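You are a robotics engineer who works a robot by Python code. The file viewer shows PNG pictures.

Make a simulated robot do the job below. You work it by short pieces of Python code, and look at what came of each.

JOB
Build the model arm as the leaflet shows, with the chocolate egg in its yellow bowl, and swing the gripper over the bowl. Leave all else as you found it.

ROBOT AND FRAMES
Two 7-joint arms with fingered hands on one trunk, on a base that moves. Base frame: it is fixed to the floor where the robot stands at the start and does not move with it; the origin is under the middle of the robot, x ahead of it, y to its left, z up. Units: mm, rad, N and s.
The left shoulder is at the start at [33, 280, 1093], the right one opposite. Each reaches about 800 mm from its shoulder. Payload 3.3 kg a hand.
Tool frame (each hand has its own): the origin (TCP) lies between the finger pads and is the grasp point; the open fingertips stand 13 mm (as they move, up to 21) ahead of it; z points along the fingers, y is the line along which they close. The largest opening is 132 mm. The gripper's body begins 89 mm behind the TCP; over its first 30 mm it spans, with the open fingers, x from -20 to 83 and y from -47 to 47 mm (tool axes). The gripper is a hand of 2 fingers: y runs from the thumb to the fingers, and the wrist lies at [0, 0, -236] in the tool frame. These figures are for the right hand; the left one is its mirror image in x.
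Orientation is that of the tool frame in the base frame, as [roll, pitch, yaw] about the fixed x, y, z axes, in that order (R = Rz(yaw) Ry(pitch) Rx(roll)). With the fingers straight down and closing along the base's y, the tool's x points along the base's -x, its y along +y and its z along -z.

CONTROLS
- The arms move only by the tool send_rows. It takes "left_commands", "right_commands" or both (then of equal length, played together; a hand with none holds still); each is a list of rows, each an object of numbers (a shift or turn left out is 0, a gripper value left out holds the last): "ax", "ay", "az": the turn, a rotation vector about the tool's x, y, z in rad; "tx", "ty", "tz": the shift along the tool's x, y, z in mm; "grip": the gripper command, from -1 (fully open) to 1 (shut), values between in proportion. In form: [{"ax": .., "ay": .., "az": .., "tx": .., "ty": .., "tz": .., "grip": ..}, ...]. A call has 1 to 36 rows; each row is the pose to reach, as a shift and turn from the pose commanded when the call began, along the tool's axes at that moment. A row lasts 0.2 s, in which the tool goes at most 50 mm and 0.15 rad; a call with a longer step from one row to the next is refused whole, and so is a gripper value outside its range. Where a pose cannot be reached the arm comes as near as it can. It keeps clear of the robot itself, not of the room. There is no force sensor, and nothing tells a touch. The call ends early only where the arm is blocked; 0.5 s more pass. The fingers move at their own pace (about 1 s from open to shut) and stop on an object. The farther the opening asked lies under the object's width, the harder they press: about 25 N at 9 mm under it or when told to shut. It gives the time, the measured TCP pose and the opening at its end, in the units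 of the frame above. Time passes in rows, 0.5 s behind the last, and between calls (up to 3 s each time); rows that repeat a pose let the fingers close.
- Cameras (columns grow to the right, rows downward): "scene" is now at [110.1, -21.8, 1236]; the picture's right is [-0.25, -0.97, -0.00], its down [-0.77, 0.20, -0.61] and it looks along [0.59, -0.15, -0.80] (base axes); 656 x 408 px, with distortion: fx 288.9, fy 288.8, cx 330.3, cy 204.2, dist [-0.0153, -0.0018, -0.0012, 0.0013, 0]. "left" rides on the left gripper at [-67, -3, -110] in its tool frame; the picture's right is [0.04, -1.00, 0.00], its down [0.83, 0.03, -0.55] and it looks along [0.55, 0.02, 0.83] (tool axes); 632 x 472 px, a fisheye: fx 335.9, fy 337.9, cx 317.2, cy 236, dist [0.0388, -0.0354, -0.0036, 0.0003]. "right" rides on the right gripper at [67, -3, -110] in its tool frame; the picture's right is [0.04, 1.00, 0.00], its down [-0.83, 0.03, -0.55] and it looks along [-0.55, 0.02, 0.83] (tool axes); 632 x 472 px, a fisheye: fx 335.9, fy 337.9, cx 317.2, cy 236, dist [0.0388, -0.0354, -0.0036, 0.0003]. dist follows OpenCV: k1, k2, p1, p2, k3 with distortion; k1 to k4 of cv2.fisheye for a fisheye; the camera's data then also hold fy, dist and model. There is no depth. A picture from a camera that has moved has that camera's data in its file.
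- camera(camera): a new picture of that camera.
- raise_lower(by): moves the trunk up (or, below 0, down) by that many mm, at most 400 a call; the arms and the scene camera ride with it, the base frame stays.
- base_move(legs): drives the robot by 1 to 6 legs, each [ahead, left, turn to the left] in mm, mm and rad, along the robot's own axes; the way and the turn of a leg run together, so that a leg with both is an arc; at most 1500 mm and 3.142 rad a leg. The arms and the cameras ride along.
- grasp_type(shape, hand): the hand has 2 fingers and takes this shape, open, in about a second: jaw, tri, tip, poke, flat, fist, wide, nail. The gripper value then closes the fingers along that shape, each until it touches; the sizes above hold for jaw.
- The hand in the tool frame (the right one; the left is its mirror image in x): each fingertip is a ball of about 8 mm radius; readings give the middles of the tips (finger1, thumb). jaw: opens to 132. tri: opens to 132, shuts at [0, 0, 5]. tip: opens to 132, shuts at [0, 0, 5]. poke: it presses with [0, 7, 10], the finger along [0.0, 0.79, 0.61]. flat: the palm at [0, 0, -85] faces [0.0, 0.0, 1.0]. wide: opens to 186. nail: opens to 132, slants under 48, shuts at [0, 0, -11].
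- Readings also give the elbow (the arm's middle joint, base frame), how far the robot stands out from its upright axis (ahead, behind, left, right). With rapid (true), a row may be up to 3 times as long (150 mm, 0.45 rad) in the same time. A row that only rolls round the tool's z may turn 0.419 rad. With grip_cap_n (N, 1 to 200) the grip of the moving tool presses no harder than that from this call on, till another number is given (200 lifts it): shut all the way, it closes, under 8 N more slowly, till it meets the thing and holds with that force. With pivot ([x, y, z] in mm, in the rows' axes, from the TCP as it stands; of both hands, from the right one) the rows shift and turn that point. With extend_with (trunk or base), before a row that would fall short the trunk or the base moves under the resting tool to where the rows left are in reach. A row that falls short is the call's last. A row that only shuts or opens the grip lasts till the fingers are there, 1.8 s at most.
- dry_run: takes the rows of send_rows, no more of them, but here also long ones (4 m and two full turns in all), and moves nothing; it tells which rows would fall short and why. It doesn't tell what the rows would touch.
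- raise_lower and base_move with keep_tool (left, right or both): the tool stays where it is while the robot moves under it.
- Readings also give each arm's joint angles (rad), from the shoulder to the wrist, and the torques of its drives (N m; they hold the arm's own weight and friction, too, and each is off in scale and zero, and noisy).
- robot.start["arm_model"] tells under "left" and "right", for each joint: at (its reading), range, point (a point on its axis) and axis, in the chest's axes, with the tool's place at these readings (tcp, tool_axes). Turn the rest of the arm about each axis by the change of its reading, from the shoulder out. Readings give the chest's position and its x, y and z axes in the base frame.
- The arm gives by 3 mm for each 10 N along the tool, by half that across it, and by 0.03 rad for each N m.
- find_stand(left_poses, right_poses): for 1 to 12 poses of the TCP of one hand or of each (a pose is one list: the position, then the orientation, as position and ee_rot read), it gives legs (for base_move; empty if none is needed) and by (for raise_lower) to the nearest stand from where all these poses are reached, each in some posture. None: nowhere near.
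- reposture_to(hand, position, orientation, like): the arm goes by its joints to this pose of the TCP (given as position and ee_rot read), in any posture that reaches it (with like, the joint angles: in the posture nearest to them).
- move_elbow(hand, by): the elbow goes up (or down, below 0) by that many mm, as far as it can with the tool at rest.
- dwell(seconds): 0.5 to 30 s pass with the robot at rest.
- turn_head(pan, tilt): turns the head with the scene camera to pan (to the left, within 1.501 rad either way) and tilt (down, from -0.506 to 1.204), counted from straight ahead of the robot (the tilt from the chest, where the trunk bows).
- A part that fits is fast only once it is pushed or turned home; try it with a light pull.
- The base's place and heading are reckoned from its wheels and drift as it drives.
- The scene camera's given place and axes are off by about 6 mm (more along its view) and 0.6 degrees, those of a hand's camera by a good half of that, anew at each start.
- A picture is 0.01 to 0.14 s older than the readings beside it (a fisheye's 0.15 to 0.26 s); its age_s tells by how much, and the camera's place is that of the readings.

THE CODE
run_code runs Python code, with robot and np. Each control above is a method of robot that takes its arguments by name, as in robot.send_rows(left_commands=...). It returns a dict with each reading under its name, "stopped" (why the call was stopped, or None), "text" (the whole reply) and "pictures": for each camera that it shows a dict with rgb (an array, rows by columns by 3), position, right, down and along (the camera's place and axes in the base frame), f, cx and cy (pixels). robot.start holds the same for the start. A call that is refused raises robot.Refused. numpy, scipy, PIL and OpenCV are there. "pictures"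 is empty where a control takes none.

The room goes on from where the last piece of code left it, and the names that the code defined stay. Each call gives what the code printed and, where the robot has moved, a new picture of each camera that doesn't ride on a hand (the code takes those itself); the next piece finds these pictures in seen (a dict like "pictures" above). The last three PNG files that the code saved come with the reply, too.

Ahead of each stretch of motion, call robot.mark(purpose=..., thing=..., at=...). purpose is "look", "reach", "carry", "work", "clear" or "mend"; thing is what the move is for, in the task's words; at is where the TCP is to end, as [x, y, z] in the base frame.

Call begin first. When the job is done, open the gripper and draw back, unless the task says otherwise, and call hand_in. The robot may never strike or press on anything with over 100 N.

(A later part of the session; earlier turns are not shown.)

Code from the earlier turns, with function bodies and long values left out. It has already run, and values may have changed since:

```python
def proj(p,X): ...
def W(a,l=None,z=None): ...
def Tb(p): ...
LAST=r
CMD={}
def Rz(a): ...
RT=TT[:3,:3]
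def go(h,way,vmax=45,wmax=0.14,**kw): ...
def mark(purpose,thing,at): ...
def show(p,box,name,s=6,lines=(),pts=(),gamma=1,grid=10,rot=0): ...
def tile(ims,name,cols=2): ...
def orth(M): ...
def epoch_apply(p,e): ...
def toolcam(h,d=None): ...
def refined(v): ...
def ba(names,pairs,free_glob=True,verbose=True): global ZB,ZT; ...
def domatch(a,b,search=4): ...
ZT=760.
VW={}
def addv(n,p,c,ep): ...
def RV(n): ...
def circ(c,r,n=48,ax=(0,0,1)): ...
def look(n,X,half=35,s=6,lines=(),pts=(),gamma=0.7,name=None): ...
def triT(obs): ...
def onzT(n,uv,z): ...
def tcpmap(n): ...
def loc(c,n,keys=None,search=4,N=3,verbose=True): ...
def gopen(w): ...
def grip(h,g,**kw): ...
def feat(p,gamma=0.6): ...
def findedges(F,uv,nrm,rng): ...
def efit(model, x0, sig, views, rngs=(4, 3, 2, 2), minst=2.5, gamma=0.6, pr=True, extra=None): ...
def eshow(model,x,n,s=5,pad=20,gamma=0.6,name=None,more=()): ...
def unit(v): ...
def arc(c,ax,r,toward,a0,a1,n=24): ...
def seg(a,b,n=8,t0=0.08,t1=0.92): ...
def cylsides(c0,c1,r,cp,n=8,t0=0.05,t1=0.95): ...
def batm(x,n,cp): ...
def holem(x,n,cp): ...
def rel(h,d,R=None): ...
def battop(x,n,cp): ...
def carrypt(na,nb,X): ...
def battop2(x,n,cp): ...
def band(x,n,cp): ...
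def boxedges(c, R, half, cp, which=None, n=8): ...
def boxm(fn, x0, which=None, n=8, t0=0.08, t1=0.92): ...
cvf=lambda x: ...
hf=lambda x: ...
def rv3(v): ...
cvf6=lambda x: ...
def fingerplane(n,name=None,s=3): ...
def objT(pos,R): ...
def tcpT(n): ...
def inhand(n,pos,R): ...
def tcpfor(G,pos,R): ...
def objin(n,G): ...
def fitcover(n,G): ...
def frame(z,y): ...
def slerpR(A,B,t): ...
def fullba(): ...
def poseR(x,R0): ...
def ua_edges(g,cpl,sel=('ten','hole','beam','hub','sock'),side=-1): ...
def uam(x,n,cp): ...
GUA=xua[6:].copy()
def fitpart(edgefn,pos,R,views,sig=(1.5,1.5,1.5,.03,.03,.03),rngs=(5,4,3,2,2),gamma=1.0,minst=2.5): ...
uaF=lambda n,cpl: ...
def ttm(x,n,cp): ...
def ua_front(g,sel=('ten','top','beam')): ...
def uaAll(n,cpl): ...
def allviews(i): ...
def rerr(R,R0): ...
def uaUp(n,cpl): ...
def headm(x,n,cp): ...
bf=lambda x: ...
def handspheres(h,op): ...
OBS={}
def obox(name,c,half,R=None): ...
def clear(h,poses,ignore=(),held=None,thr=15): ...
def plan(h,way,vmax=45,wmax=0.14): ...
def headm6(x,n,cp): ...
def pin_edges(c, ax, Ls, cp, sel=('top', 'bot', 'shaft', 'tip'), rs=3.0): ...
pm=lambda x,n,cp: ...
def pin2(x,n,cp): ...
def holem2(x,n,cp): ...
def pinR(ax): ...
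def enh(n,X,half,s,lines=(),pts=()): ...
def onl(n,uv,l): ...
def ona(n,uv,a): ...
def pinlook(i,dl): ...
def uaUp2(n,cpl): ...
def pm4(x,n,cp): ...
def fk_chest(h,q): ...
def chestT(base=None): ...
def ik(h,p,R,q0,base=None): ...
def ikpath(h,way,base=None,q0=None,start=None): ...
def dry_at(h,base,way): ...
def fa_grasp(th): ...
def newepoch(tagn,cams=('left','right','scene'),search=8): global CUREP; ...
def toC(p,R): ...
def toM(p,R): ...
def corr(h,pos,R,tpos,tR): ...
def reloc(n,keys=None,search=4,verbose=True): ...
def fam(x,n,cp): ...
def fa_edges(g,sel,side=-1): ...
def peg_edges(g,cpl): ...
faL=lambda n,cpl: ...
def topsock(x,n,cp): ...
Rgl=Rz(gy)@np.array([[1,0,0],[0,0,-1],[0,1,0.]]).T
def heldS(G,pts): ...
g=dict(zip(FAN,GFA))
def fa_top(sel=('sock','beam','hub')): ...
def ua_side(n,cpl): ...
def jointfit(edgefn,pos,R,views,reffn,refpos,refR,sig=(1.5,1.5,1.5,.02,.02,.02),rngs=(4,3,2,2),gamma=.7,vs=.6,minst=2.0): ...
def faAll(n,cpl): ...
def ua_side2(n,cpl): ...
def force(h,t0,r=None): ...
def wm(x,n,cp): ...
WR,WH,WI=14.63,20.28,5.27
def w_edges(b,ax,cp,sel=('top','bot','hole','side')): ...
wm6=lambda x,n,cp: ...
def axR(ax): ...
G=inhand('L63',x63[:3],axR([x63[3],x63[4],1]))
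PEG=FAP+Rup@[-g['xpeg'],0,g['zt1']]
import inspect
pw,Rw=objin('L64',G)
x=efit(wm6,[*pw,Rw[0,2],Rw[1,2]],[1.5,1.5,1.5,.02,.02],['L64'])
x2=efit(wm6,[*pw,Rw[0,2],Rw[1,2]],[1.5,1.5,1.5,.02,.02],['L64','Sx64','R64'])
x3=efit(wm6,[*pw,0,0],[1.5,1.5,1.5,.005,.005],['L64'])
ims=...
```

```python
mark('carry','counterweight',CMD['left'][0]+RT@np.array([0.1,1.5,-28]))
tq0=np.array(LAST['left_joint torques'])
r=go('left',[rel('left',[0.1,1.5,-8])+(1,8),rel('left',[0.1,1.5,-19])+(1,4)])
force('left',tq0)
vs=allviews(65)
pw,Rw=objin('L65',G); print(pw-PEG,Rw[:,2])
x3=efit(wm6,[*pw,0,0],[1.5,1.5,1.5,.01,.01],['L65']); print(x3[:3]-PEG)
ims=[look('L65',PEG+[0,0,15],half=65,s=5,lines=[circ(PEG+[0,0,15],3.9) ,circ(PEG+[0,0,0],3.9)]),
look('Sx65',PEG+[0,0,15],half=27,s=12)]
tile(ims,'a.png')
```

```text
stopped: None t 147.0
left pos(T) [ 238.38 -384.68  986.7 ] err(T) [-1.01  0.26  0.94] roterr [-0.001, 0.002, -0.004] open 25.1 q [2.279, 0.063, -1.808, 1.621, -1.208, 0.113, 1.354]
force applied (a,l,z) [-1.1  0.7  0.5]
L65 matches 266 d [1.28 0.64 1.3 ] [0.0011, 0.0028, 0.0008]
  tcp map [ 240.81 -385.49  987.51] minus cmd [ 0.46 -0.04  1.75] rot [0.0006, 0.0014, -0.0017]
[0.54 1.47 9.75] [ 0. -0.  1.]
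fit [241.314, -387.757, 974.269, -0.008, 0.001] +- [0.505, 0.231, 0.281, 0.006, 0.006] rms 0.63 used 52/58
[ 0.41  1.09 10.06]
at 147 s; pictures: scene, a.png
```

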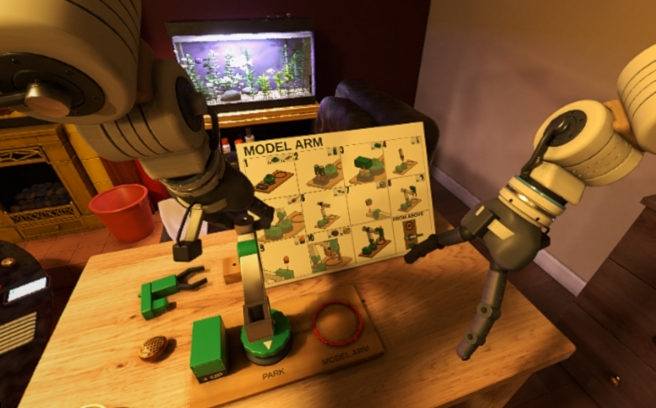

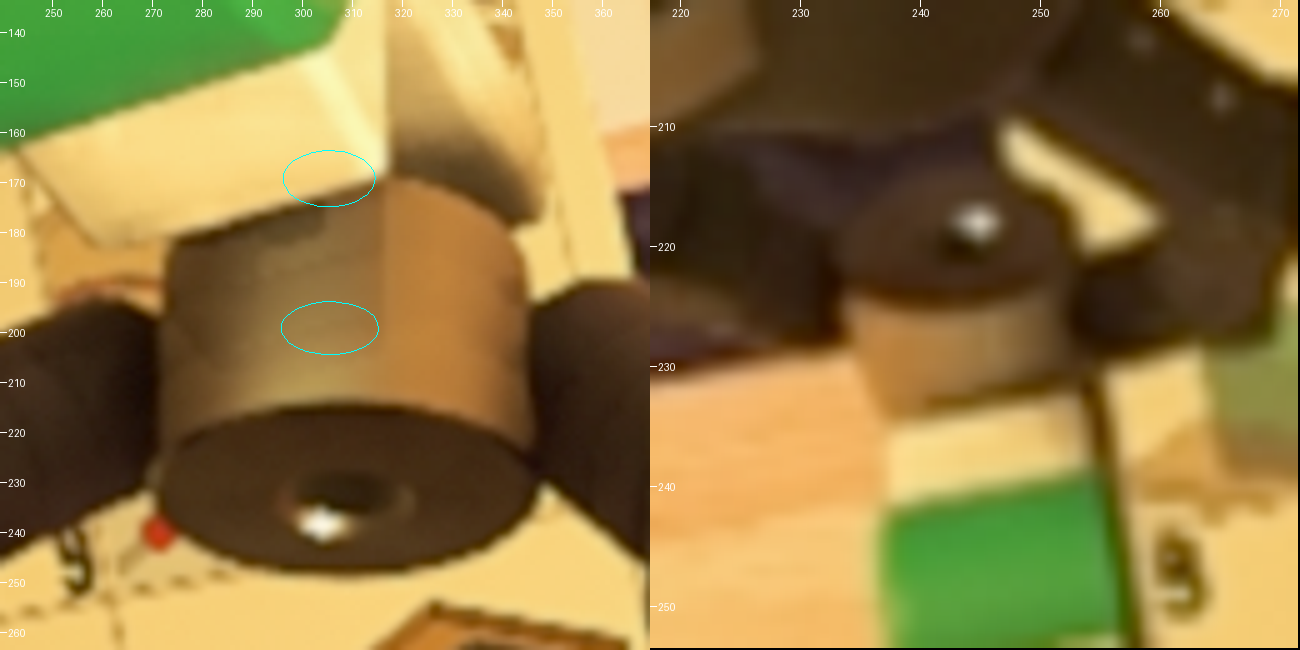

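```python
mark('work','counterweight',CMD['left'][0]+RT@np.array([-0.3,-0.9,-14]))
r=go('left',[rel('left',[-0.3,-0.9,-8])+(1,5),rel('left',[-0.3,-0.9,-14])+(1,3)])
force('left',tq0)
vs=allviews(66)
pw,Rw=objin('L66',G); print(pw-PEG,Rw[:,2])
x3=efit(wm6,[*pw,0,0],[1.5,1.5,1.5,.01,.01],['L66']); print(x3[:3]-PEG)
ims=[look('L66',PEG+[0,0,15],half=65,s=5,lines=[circ(PEG+[0,0,0],WR),circ(PEG+[0,0,WH],WR)]),
look('Sx66',PEG+[0,0,15],half=27,s=12,lines=[circ(PEG+[0,0,WH],WR)]),look('R66',PEG+[0,0,15],half=27,s=12,lines=[circ(PEG+[0,0,WH],WR),circ(PEG,WR)])]
tile(ims,'a.png')
```

```text
stopped: None t 147.9
left pos(T) [ 238.29 -385.06  975.8 ] err(T) [-0.8   0.77  4.04] roterr [-0.005, -0.004, -0.002] open 25.4 q [2.253, 0.063, -1.813, 1.641, -1.199, 0.077, 1.37]
force applied (a,l,z) [-2.   0.1 -9.4]
L66 matches 261 d [0.54 1.68 1.  ] [0.0016, 0.0035, 0.0013]
  tcp map [ 240.66 -385.71  975.33] minus cmd [0.61 0.64 3.58] rot [-0.0015, -0.0023, -0.0017]
[ 0.44  1.22 -2.42] [-0.  0.  1.]
fit [241.533, -388.05, 962.526, -0.009, 0.005] +- [0.617, 0.247, 0.326, 0.007, 0.007] rms 0.73 used 47/58
[ 0.63  0.8  -1.68]
at 148 s; pictures: scene, a.png
```

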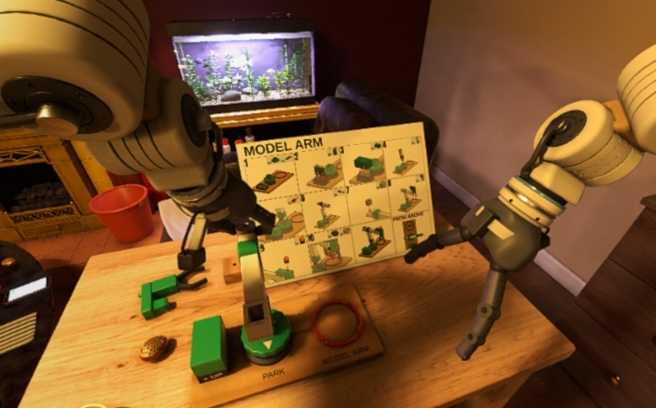

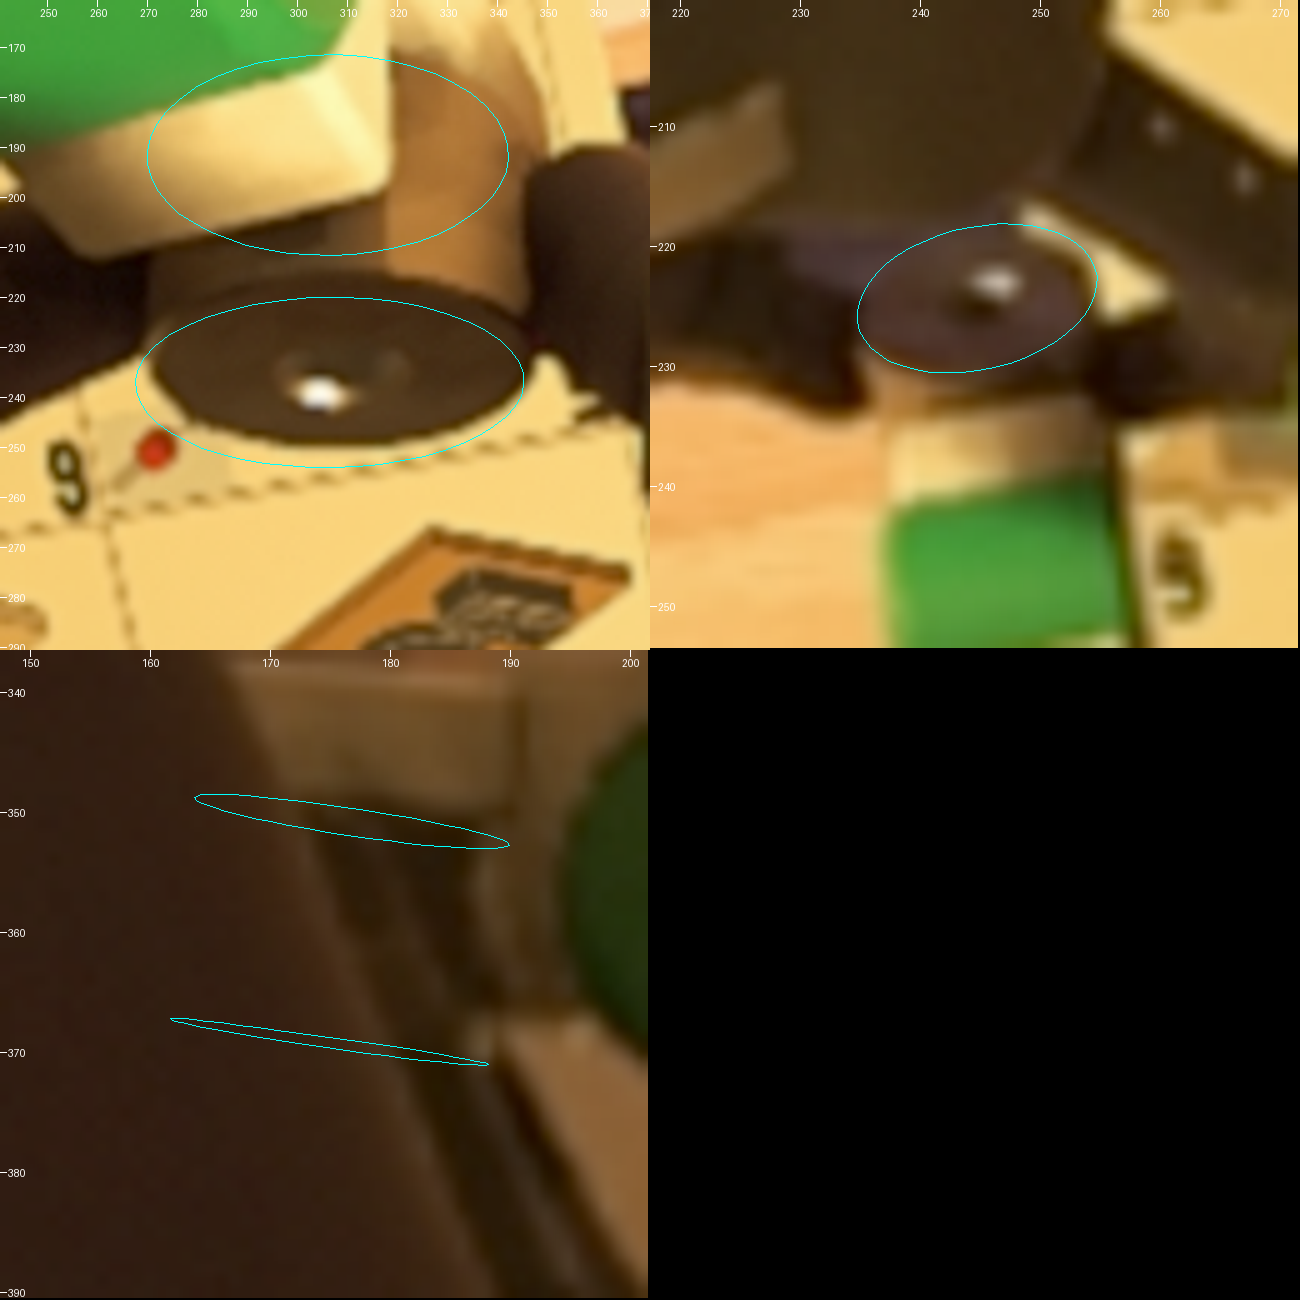

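```python
r=go('left',[rel('left',[0,0,-2.5])+(1,3)])
force('left',tq0)
loc('left','L67'); VW['L67']['skip']=True
print(objin('L67',G)[0]-PEG)
r=go('left',[rel('left',[0,0,9.5])+(1,4)])
force('left',tq0)
vs=allviews(68)
pw,Rw=objin('L68',G); print(pw-PEG,Rw[:,2])
ims=[look('L67',PEG+[0,0,15],half=65,s=5,lines=[circ(PEG+[0,0,0],WR),circ(PEG+[0,0,WH],WR)]),look('L68',PEG+[0,0,15],half=65,s=5,lines=[circ(PEG+[0,0,0],WR),circ(PEG+[0,0,WH],WR)])]
tile(ims,'a.png')
```

```text
stopped: None t 148.3
left pos(T) [ 239.7 -385.6  974.9] err(T) [0.62 0.24 5.64] roterr [-0.006, -0.005, -0.001] open 25.6 q [2.251, 0.063, -1.815, 1.639, -1.197, 0.073, 1.37]
force applied (a,l,z) [ -0.8  -0.  -13.9]
L67 matches 273 d [1.34 0.75 0.88] [0.0027, 0.0007, 0.0019]
  tcp map [ 240.49 -385.83  974.95] minus cmd [0.44 0.52 5.69] rot [-0.0039, -0.0039, -0.001]
[ 0.29  1.07 -2.8 ]
stopped: None t 149.1
left pos(T) [ 238.79 -384.67  976.1 ] err(T) [-0.29  1.17 -2.66] roterr [-0.001, 0.004, -0.004] open 25.6 q [2.257, 0.061, -1.81, 1.63, -1.204, 0.091, 1.361]
force applied (a,l,z) [-0.4  0.4  5.1]
L68 matches 291 d [1.47 0.19 0.8 ] [-0.0019, 0.0021, 0.0005]
  tcp map [ 240.83 -385.98  975.71] minus cmd [ 0.78  0.38 -3.05] rot [-0.0017, 0.0014, -0.0019]
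[ 0.55  0.95 -2.05] [0. 0. 1.]
at 149 s; pictures: scene, a.png
```

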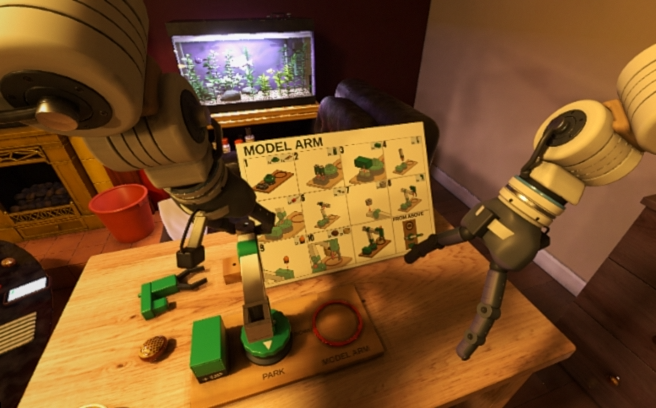

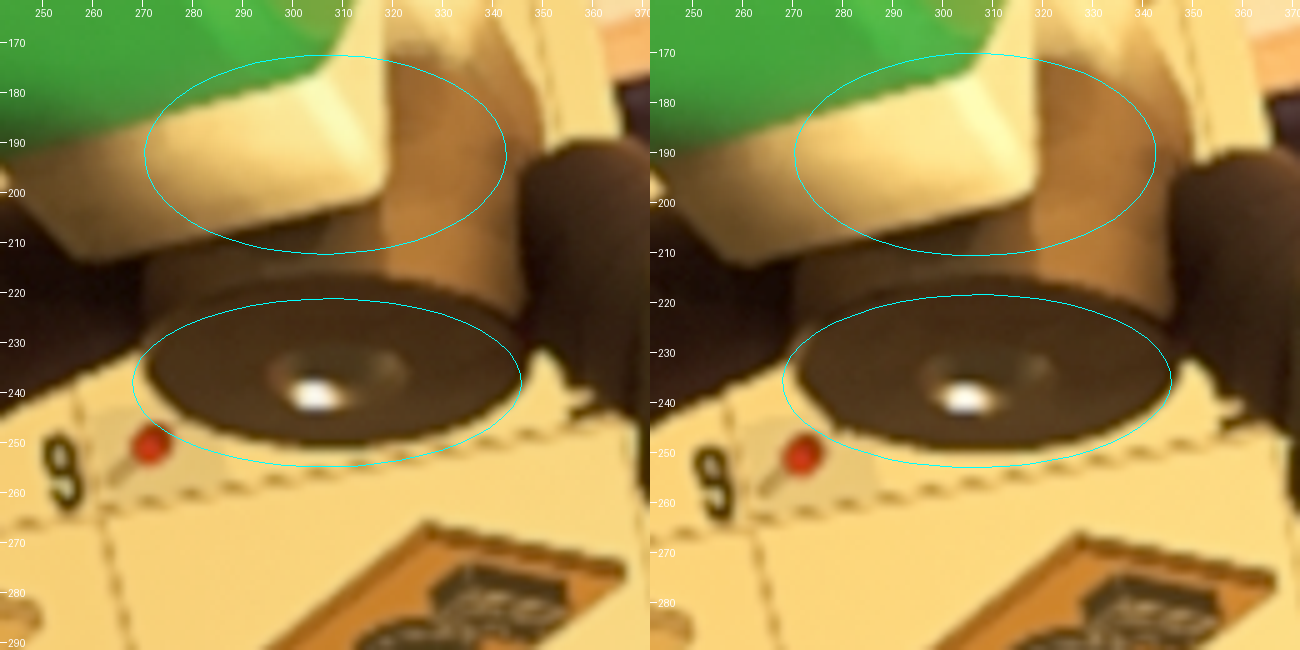

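```python
GP0=np.array([335,-205,780.])
ims=[]
for n in VW:
    try:
        p=RV(n); u=proj(p,W(GP0)); H_,W_=p['rgb'].shape[:2]
        d=np.linalg.norm(Tb(p['position'])-GP0)
        if 30<u[0]<W_-30 and 30<u[1]<H_-30 and (W(GP0)-p['position'])@p['along']>0 and d<420: print(n,u.round(),Tb(p['position']).round(),round(d))
    except Exception as e: pass
print(Rgl)
```

```text
RB [593. 120.] [ 193. -492. 1026.] 404
L12 [520.  82.] [352. -88. 960.] 216
L13 [569.  97.] [351. -88. 914.] 179
L21 [422. 338.] [194. -29. 949.] 282
L22 [439. 390.] [193. -32. 898.] 253
L28 [551. 302.] [313. -80. 942.] 206
L29 [594. 390.] [355. -72. 903.] 182
L30 [593. 391.] [355. -72. 904.] 183
L36 [140. 408.] [ 277. -271.  930.] 174
L50 [305.  57.] [ 344. -145.  965.] 195
L51 [105. 147.] [ 463. -132.  927.] 208
L52 [ 33. 201.] [ 464. -148.  869.] 167
L53 [ 35. 200.] [ 464. -148.  871.] 167
L54 [396.  33.] [ 284. -143. 1004.] 238
L65 [524.  36.] [ 136. -344. 1052.] 364
L66 [530.  42.] [ 136. -344. 1039.] 355
L67 [531.  42.] [ 136. -344. 1038.] 355
L68 [530.  43.] [ 137. -344. 1040.] 355
[[ 0.98  0.   -0.19]
 [ 0.19  0.    0.98]
 [ 0.   -1.    0.  ]]
at 149 s; pictures: none, as the robot has not moved
```

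```python
ims=[]
for n in ['L12','L21','L28','L36','L50','L51','L54','L29']:
    p=RV(n); u=proj(p,W(GP0)); 
    ims.append(show(p,(u[0]-115,u[1]-115,u[0]+115,u[1]+115),None,4,gamma=0.7,grid=20))
tile(ims[:4],'a.png');tile(ims[4:],'b.png')
```

```text
at 149 s; pictures: a.png, b.png
```

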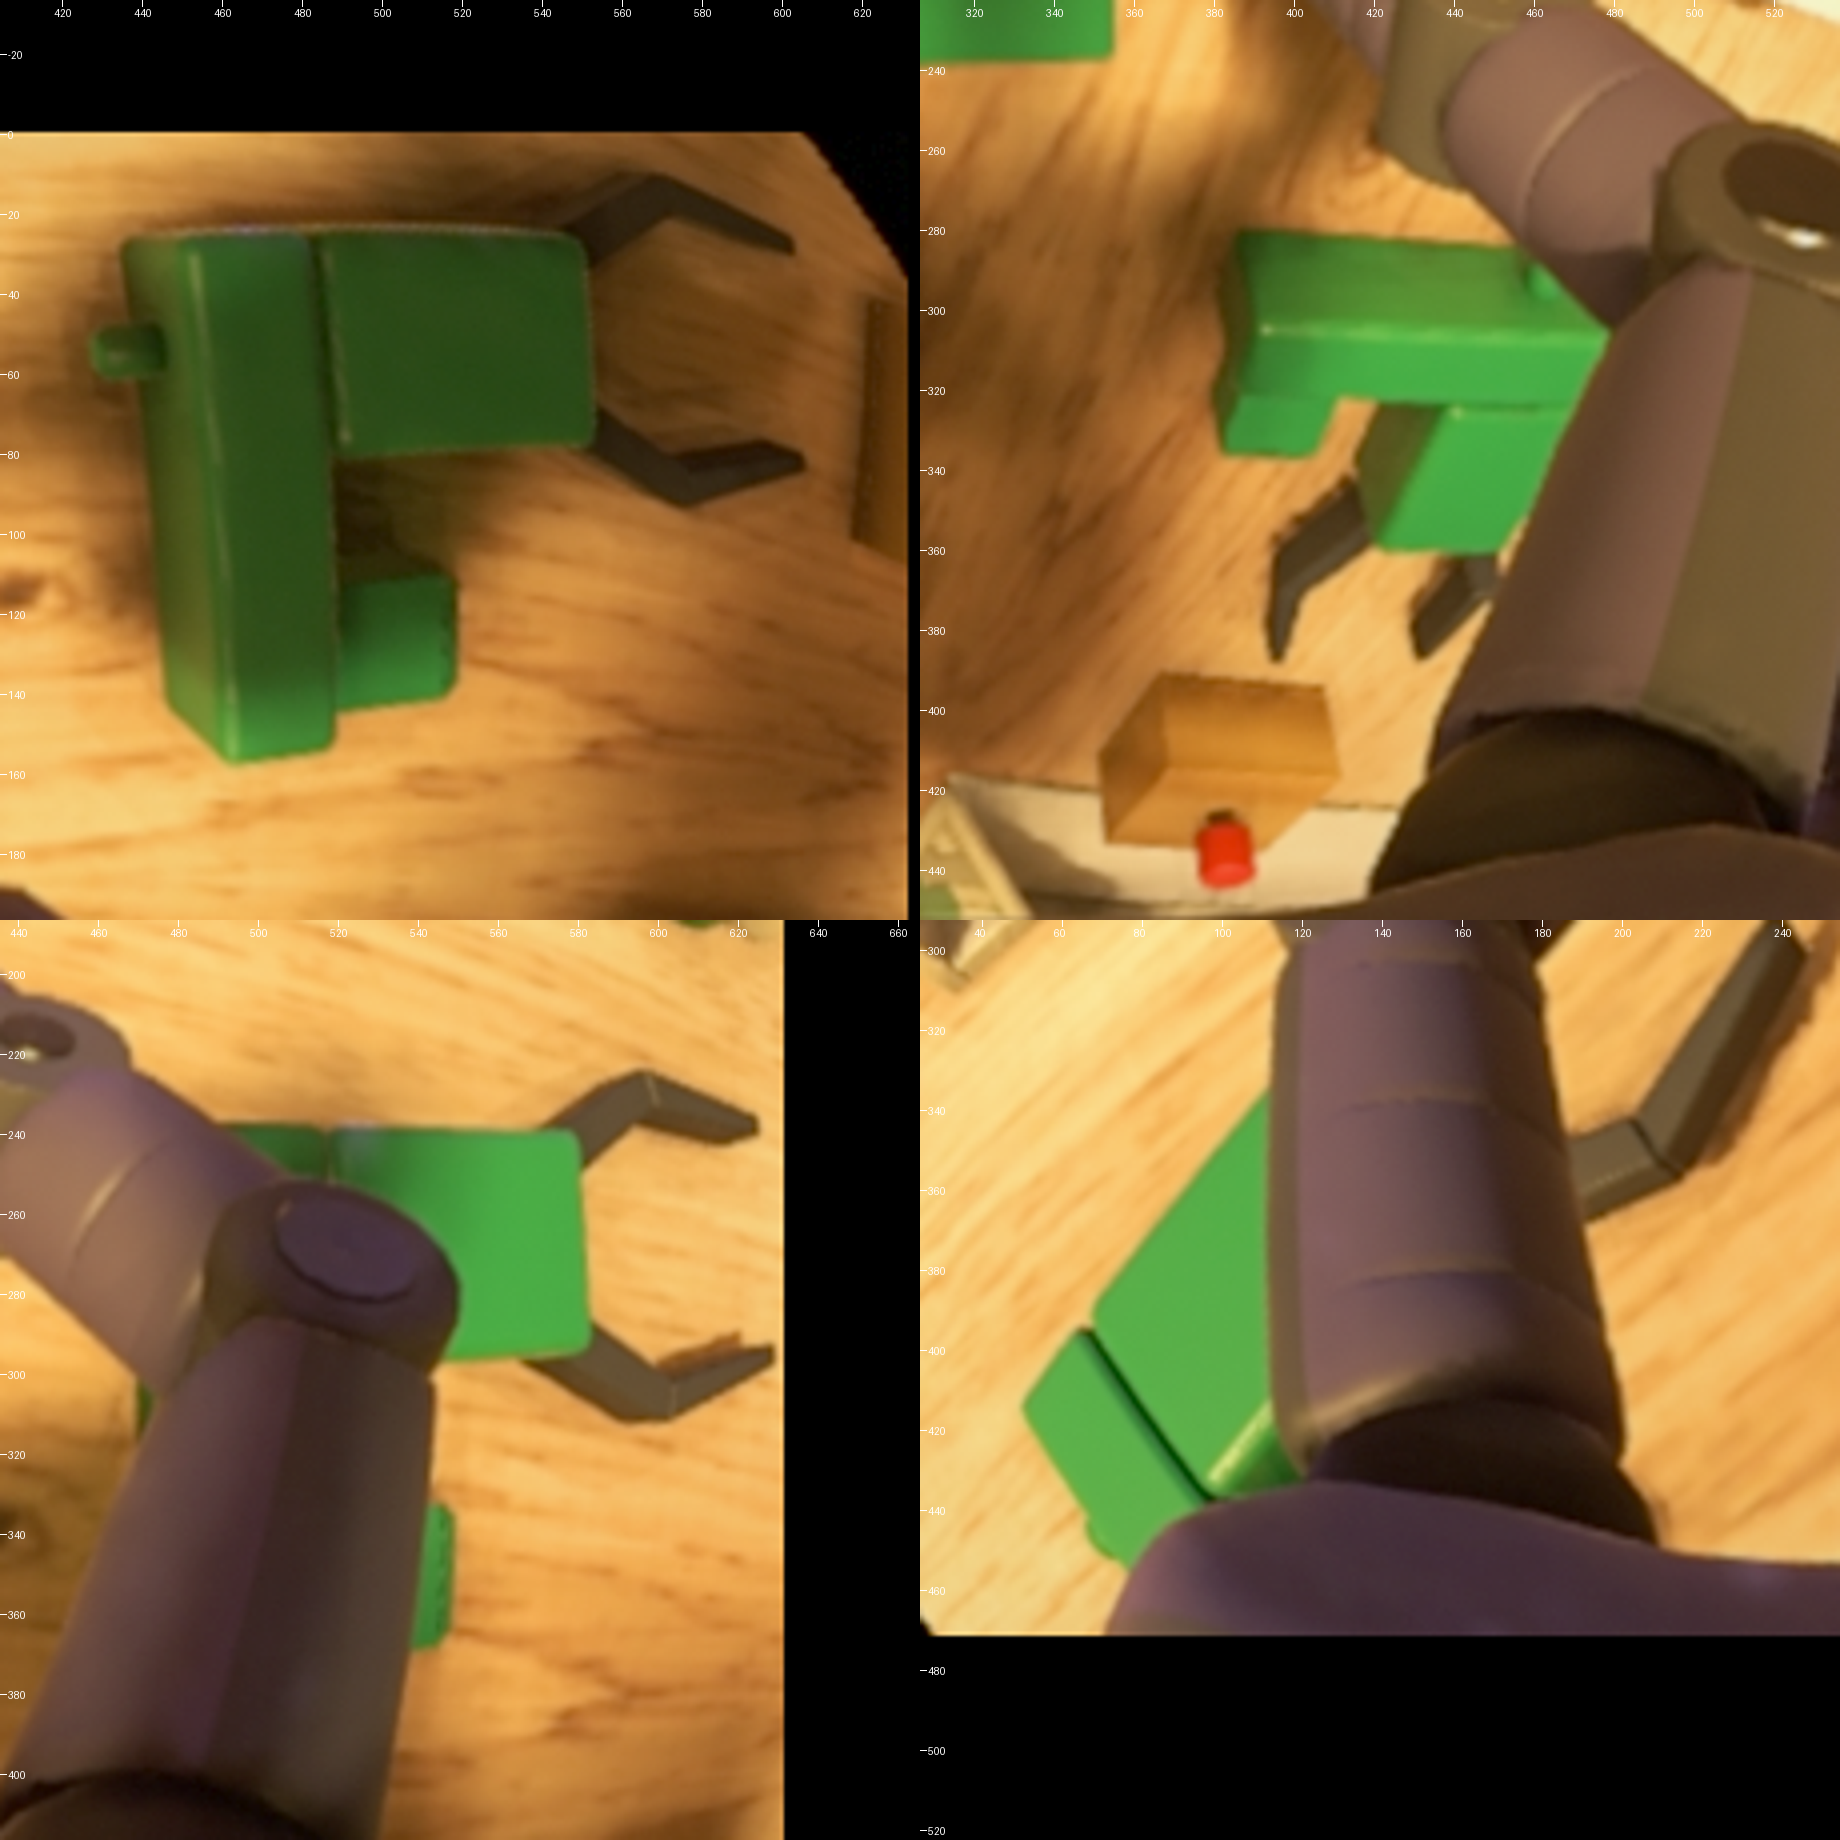

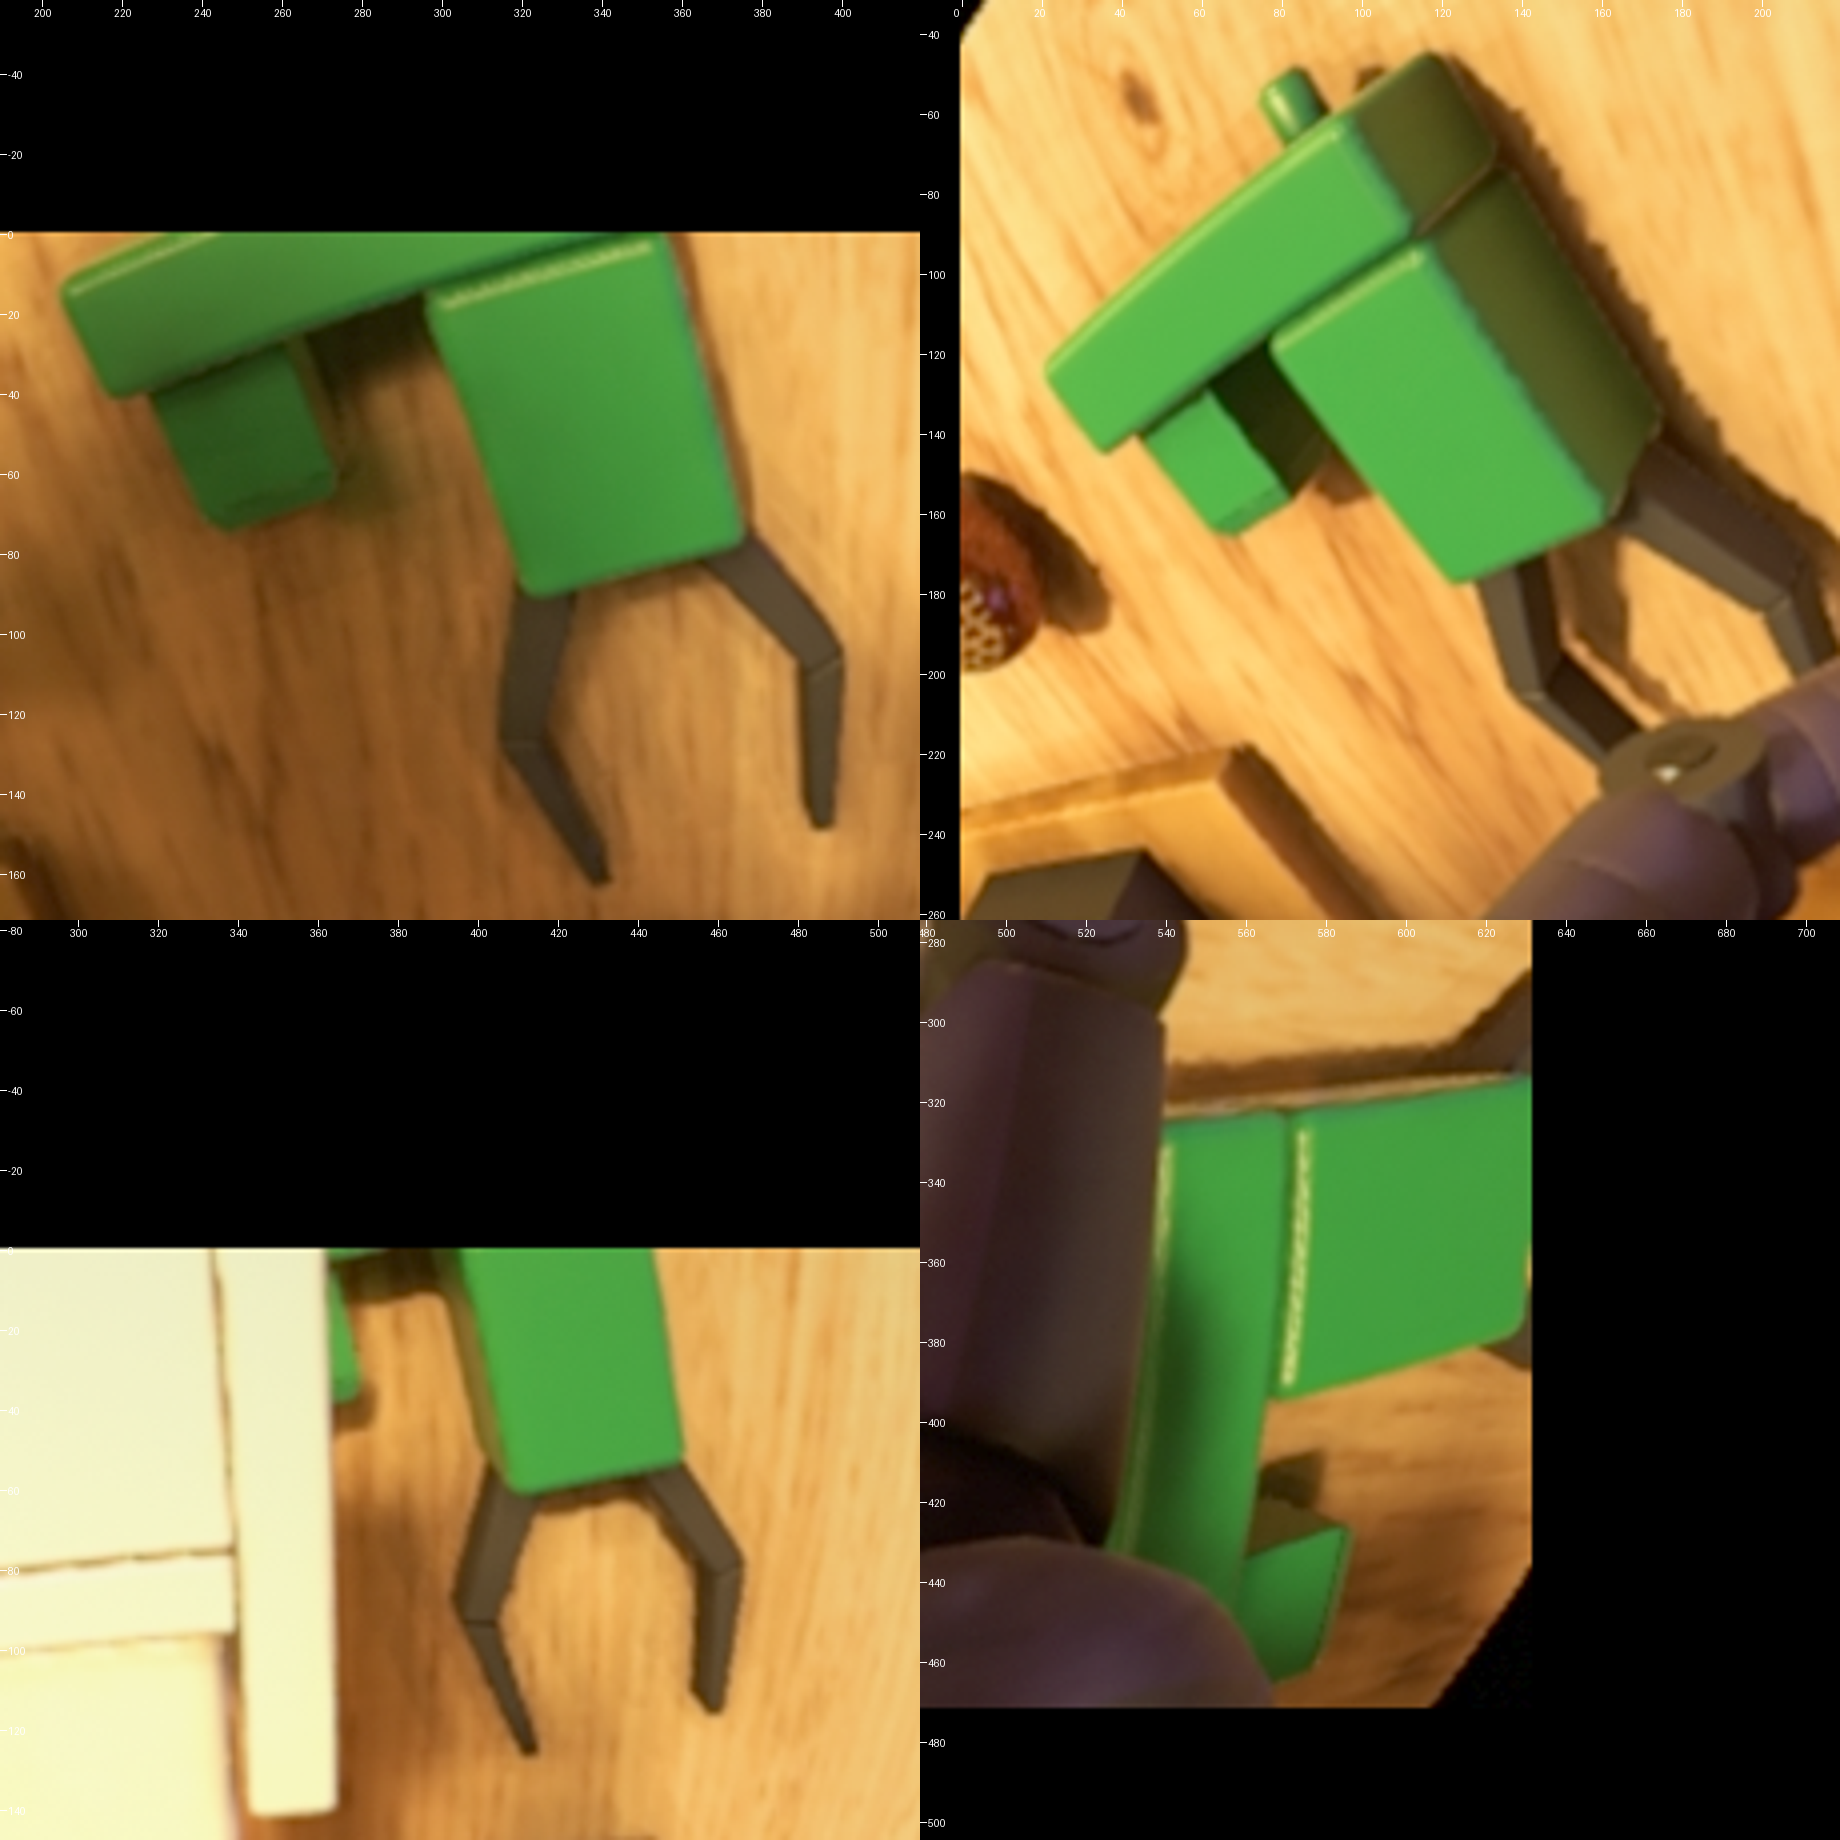

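```python
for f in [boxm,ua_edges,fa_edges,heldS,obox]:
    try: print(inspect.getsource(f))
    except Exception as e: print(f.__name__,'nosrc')
print(list(OBS.keys()) if isinstance(OBS,dict) else OBS)
print(GUA,g)
zt=ZT+27.7
for n,uvs in {'L50':[(205,13),(218,41),(297,18),(321,91),(377,76)],'L51':[(21,125),(35,145),(95,60),(112,90),(77,118),(123,178),(162,161)],'L12':[(463,157),(488,153),(452,26),(481,25),(551,26),(553,78),(490,81)]}.items():
    print(n,[onzT(n,uv,zt)[:2].round(1).tolist() for uv in uvs])
```

```text
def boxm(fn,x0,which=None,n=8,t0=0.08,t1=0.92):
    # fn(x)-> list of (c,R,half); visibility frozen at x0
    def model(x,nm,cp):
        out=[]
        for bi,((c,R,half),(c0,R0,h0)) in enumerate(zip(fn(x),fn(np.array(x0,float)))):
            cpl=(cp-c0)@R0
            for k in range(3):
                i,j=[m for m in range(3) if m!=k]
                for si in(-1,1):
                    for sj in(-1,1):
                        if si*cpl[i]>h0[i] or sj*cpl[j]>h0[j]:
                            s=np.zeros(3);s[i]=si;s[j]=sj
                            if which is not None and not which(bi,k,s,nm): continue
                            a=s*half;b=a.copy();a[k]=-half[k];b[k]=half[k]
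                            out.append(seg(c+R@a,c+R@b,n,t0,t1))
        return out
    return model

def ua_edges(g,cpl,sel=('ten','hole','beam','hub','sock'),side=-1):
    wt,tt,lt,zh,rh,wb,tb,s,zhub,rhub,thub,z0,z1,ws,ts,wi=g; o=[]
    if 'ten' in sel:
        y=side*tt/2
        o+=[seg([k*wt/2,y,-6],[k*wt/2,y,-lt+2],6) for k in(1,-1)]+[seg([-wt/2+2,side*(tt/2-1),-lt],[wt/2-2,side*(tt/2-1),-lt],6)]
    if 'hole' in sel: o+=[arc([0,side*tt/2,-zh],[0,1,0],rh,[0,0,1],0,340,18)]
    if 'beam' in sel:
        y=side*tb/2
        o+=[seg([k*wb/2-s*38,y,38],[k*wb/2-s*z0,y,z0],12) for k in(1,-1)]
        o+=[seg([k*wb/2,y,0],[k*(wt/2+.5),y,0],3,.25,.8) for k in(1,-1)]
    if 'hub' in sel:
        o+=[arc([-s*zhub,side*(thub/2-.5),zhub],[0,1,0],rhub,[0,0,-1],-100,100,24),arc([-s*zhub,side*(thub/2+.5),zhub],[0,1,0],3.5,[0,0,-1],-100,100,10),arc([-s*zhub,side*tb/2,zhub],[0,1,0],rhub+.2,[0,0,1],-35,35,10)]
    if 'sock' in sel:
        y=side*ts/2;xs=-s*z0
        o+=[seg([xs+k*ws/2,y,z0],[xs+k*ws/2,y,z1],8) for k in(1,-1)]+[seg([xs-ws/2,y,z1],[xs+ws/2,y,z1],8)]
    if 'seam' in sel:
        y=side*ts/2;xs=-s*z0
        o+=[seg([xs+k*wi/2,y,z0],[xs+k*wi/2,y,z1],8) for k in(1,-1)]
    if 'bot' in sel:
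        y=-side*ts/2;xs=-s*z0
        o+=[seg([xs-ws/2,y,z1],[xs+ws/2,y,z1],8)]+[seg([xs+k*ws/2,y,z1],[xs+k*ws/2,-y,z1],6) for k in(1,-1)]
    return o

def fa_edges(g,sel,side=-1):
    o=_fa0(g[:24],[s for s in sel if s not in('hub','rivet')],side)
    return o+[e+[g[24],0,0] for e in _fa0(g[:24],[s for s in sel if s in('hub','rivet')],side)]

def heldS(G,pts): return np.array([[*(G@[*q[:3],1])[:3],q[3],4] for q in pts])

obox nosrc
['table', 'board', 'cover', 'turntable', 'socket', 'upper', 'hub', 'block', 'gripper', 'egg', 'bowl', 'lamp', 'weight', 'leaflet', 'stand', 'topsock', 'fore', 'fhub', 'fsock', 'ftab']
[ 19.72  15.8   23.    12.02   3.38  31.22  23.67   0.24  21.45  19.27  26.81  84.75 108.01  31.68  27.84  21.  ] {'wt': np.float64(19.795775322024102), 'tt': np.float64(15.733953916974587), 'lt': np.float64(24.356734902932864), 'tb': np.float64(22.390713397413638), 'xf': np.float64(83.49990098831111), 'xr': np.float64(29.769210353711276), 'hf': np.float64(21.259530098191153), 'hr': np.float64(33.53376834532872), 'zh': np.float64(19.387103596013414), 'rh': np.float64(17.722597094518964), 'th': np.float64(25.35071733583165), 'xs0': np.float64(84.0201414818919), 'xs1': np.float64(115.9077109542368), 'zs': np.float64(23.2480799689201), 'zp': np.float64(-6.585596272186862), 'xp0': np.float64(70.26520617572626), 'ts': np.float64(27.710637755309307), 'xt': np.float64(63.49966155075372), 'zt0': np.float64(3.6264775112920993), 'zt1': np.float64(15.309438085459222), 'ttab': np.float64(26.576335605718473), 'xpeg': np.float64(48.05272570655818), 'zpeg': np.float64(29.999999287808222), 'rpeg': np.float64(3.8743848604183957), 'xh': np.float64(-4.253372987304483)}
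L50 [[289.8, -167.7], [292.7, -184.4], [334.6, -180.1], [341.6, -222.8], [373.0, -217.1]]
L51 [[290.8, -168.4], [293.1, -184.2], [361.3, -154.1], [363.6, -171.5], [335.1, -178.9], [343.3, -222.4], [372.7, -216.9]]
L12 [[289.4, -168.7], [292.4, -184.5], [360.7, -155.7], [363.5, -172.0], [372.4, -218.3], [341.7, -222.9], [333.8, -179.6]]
at 149 s; pictures: none, as the robot has not moved
```

```python
Rg0=np.array([[1,0,0],[0,0,1],[0,-1,0.]])  # X=a, Y=-z, Z=+l
gn=['x0','x1','hb','T','xb','hd','wt','tt','lt','xp','hp','rp']
gg0=np.array([-16,58,18,27.7,26,44,19.8,15.75,23,42,13,3.9])
def gp_boxes(q):
    x0,x1,hb,T,xb,hd,wt,tt,lt,xp,hp,rp=q
    return [(np.array([(x0+x1)/2,0,hb/2]),np.array([(x1-x0)/2,T/2,hb/2])),(np.array([(xb+x1)/2,0,-hd/2]),np.array([(x1-xb)/2,T/2,hd/2])),(np.array([0,0,-lt/2]),np.array([wt/2,tt/2,lt/2]))]
RR=1.8
def gp_edges(q,cpl,sel=('bar','body','ten','peg'),only=None):
    # silhouette edges of the rounded boxes, sharp edges of the tenon
    o=[];B=gp_boxes(q)
    for bi,(nm,(c,h)) in enumerate(zip(('bar','body','ten'),B)):
        if nm not in sel: continue
        d=cpl-c
        for k in range(3):
            i,j=[m for m in range(3) if m!=k]
            for si in(-1,1):
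                for sj in(-1,1):
                    vi,vj=si*d[i]>h[i],sj*d[j]>h[j]
                    if not(vi or vj): continue
                    s=np.zeros(3);s[i]=si;s[j]=sj
                    if nm in('body','ten') and s[2]>0: continue
                    if nm!='ten' and vi and vj: continue
                    if only and not only(nm,k,s): continue
                    a=s*h;b=a.copy();a[k]=-h[k];b[k]=h[k]
                    if nm!='ten':
                        cc=s*(h-RR)*np.abs(s); v=d-cc; v[k]=0; v=unit(v); nrm=np.zeros(3); nrm[i]=-v[j]; nrm[j]=v[i]
                        if nrm@s<0: nrm=-nrm
                        off=cc+RR*nrm; a=off.copy();b=off.copy();a[k]=-h[k];b[k]=h[k]
                        t0,t1=.12,.88
                        if nm=='bar' and k==0 and s[2]<0: t0,t1=(.38,.52)
                        if nm=='body' and k==0: t0,t1=.3,.7
                    else:
                        t0,t1=(.15,.62) if k==2 else (.2,.8)
                        if k!=2: a=a*[.92,.92,1];b=b*[.92,.92,1]
                    o.append(seg(c+a,c+b,8 if h[k]>12 else 5,t0,t1))
    if 'peg' in sel:
        o+=cylsides(np.array([q[9],0,q[2]]),np.array([q[9],0,q[2]+q[10]]),q[11],cpl,4,.35,.8)
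    return o
CP0={}
def gpm(x,n,cp):
    R=Rz(x[2])@Rg0; pos=np.array([x[0],x[1],ZT+x[6]/2])
    cpl=CP0.setdefault(n,(cp-pos)@R)
    d=x[15+3*gv.index(n):18+3*gv.index(n)]
    return [pos+d+e@R.T for e in gp_edges(x[3:15],cpl,sel=SEL[n])]
gv=['L12','L50','L51','L54','L21']
SEL={'L12':('bar','body','ten','peg'),'L50':('bar','body','ten'),'L51':('bar','body','ten','peg'),'L54':('body',),'L21':('bar','ten')}
xg=efit(gpm,[308.3,-182,.18,*gg0]+[0]*15,[2,2,.03,2,2,2,1,2,2,.3,.3,1,2,2,.3]+[.7]*15,gv,rngs=(5,4,3,2,2))
print(xg[:3],dict(zip(gn,xg[3:15].round(1))))
ims=[eshow(gpm,xg,n,s=5,pad=25) for n in gv[:4]]
tile(ims,'a.png')
```

```text
Traceback (most recent call last):
  File "code110", line 47, in <module>
    xg=efit(gpm,[308.3,-182,.18,*gg0]+[0]*15,[2,2,.03,2,2,2,1,2,2,.3,.3,1,2,2,.3]+[.7]*15,gv,rngs=(5,4,3,2,2))
ValueError: operands could not be broadcast together with shapes (99,2) (107,2)
at 149 s; pictures: none, as the robot has not moved
```

```python
def gp_edges(q,cpl,sel=('bar','body','ten','peg'),only=None,q0=None):
    o=[];B=gp_boxes(q);B0=gp_boxes(gg0 if q0 is None else q0)
    for bi,(nm,(c,h),(c0,h0)) in enumerate(zip(('bar','body','ten'),B,B0)):
        if nm not in sel: continue
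        d=cpl-c0
        for k in range(3):
            i,j=[m for m in range(3) if m!=k]
            for si in(-1,1):
                for sj in(-1,1):
                    vi,vj=si*d[i]>h0[i],sj*d[j]>h0[j]
                    if not(vi or vj): continue
                    s=np.zeros(3);s[i]=si;s[j]=sj
                    if nm in('body','ten') and s[2]>0: continue
                    if nm!='ten' and vi and vj: continue
                    if only and not only(nm,k,s): continue
                    a=s*h;b=a.copy();a[k]=-h[k];b[k]=h[k]
                    if nm!='ten':
                        cc=s*(h-RR)*np.abs(s); v=d-cc; v[k]=0; v=unit(v); nrm=np.zeros(3); nrm[i]=-v[j]; nrm[j]=v[i]
                        if nrm@s<0: nrm=-nrm
                        off=cc+RR*nrm; a=off.copy();b=off.copy();a[k]=-h[k];b[k]=h[k]
                        t0,t1=.12,.88
                        if nm=='bar' and k==0 and s[2]<0: t0,t1=(.38,.52)
                        if nm=='body' and k==0: t0,t1=.3,.7
                    else:
                        t0,t1=(.15,.62) if k==2 else (.2,.8)
                        if k!=2: a=a*[.92,.92,1];b=b*[.92,.92,1]
                    o.append(seg(c+a,c+b,8 if h0[k]>12 else 5,t0,t1))
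    if 'peg' in sel:
        o+=cylsides(np.array([q[9],0,q[2]]),np.array([q[9],0,q[2]+q[10]]),q[11],cpl,4,.35,.8)
    return o
CP0={}
xg=efit(gpm,[308.3,-182,.18,*gg0]+[0]*15,[2,2,.03,2,2,2,1,2,2,.3,.3,1,2,2,.3]+[.7]*15,gv,rngs=(5,4,3,2,2))
print(xg[:3],dict(zip(gn,xg[3:15].round(1))))
ims=[eshow(gpm,xg,n,s=5,pad=25) for n in gv[:4]]
tile(ims,'a.png')
```

```text
fit [304.866, -183.716, 0.178, -13.505, 60.823, 18.803, 27.269, 29.261, 46.342, 19.492, 15.393, 23.884, 44.455, 12.997, 3.778, 0.103, 0.131, 0.904, -0.102, -0.164, -0.089, -0.316, 0.141, 0.147, -0.086, -0.026, -0.241, -0.021, -0.292, -0.266] +- [0.346, 0.363, 0.003, 0.162, 0.178, 0.166, 0.276, 0.163, 0.177, 0.151, 0.239, 0.186, 0.241, 2.0, 0.127, 0.331, 0.379, 0.435, 0.331, 0.348, 0.472, 0.413, 0.35, 0.385, 0.378, 0.415, 0.622, 0.423, 0.479, 0.494] rms 0.46 used 361/404
[ 304.87 -183.72    0.18] {'x0': np.float64(-13.5), 'x1': np.float64(60.8), 'hb': np.float64(18.8), 'T': np.float64(27.3), 'xb': np.float64(29.3), 'hd': np.float64(46.3), 'wt': np.float64(19.5), 'tt': np.float64(15.4), 'lt': np.float64(23.9), 'xp': np.float64(44.5), 'hp': np.float64(13.0), 'rp': np.float64(3.8)}
at 149 s; pictures: none, as the robot has not moved
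```

```python
print(type(ims[0]))
im=tile(ims,'c.png'); print([i.size for i in ims])
ims2=[i.resize((int(i.size[0]*.75),int(i.size[1]*.75))) for i in ims]
tile(ims2,'a.png')
```

```text
<class 'PIL.Image.Image'>
[(885, 930), (1095, 870), (1020, 890), (565, 565)]
at 149 s; pictures: a.png
```

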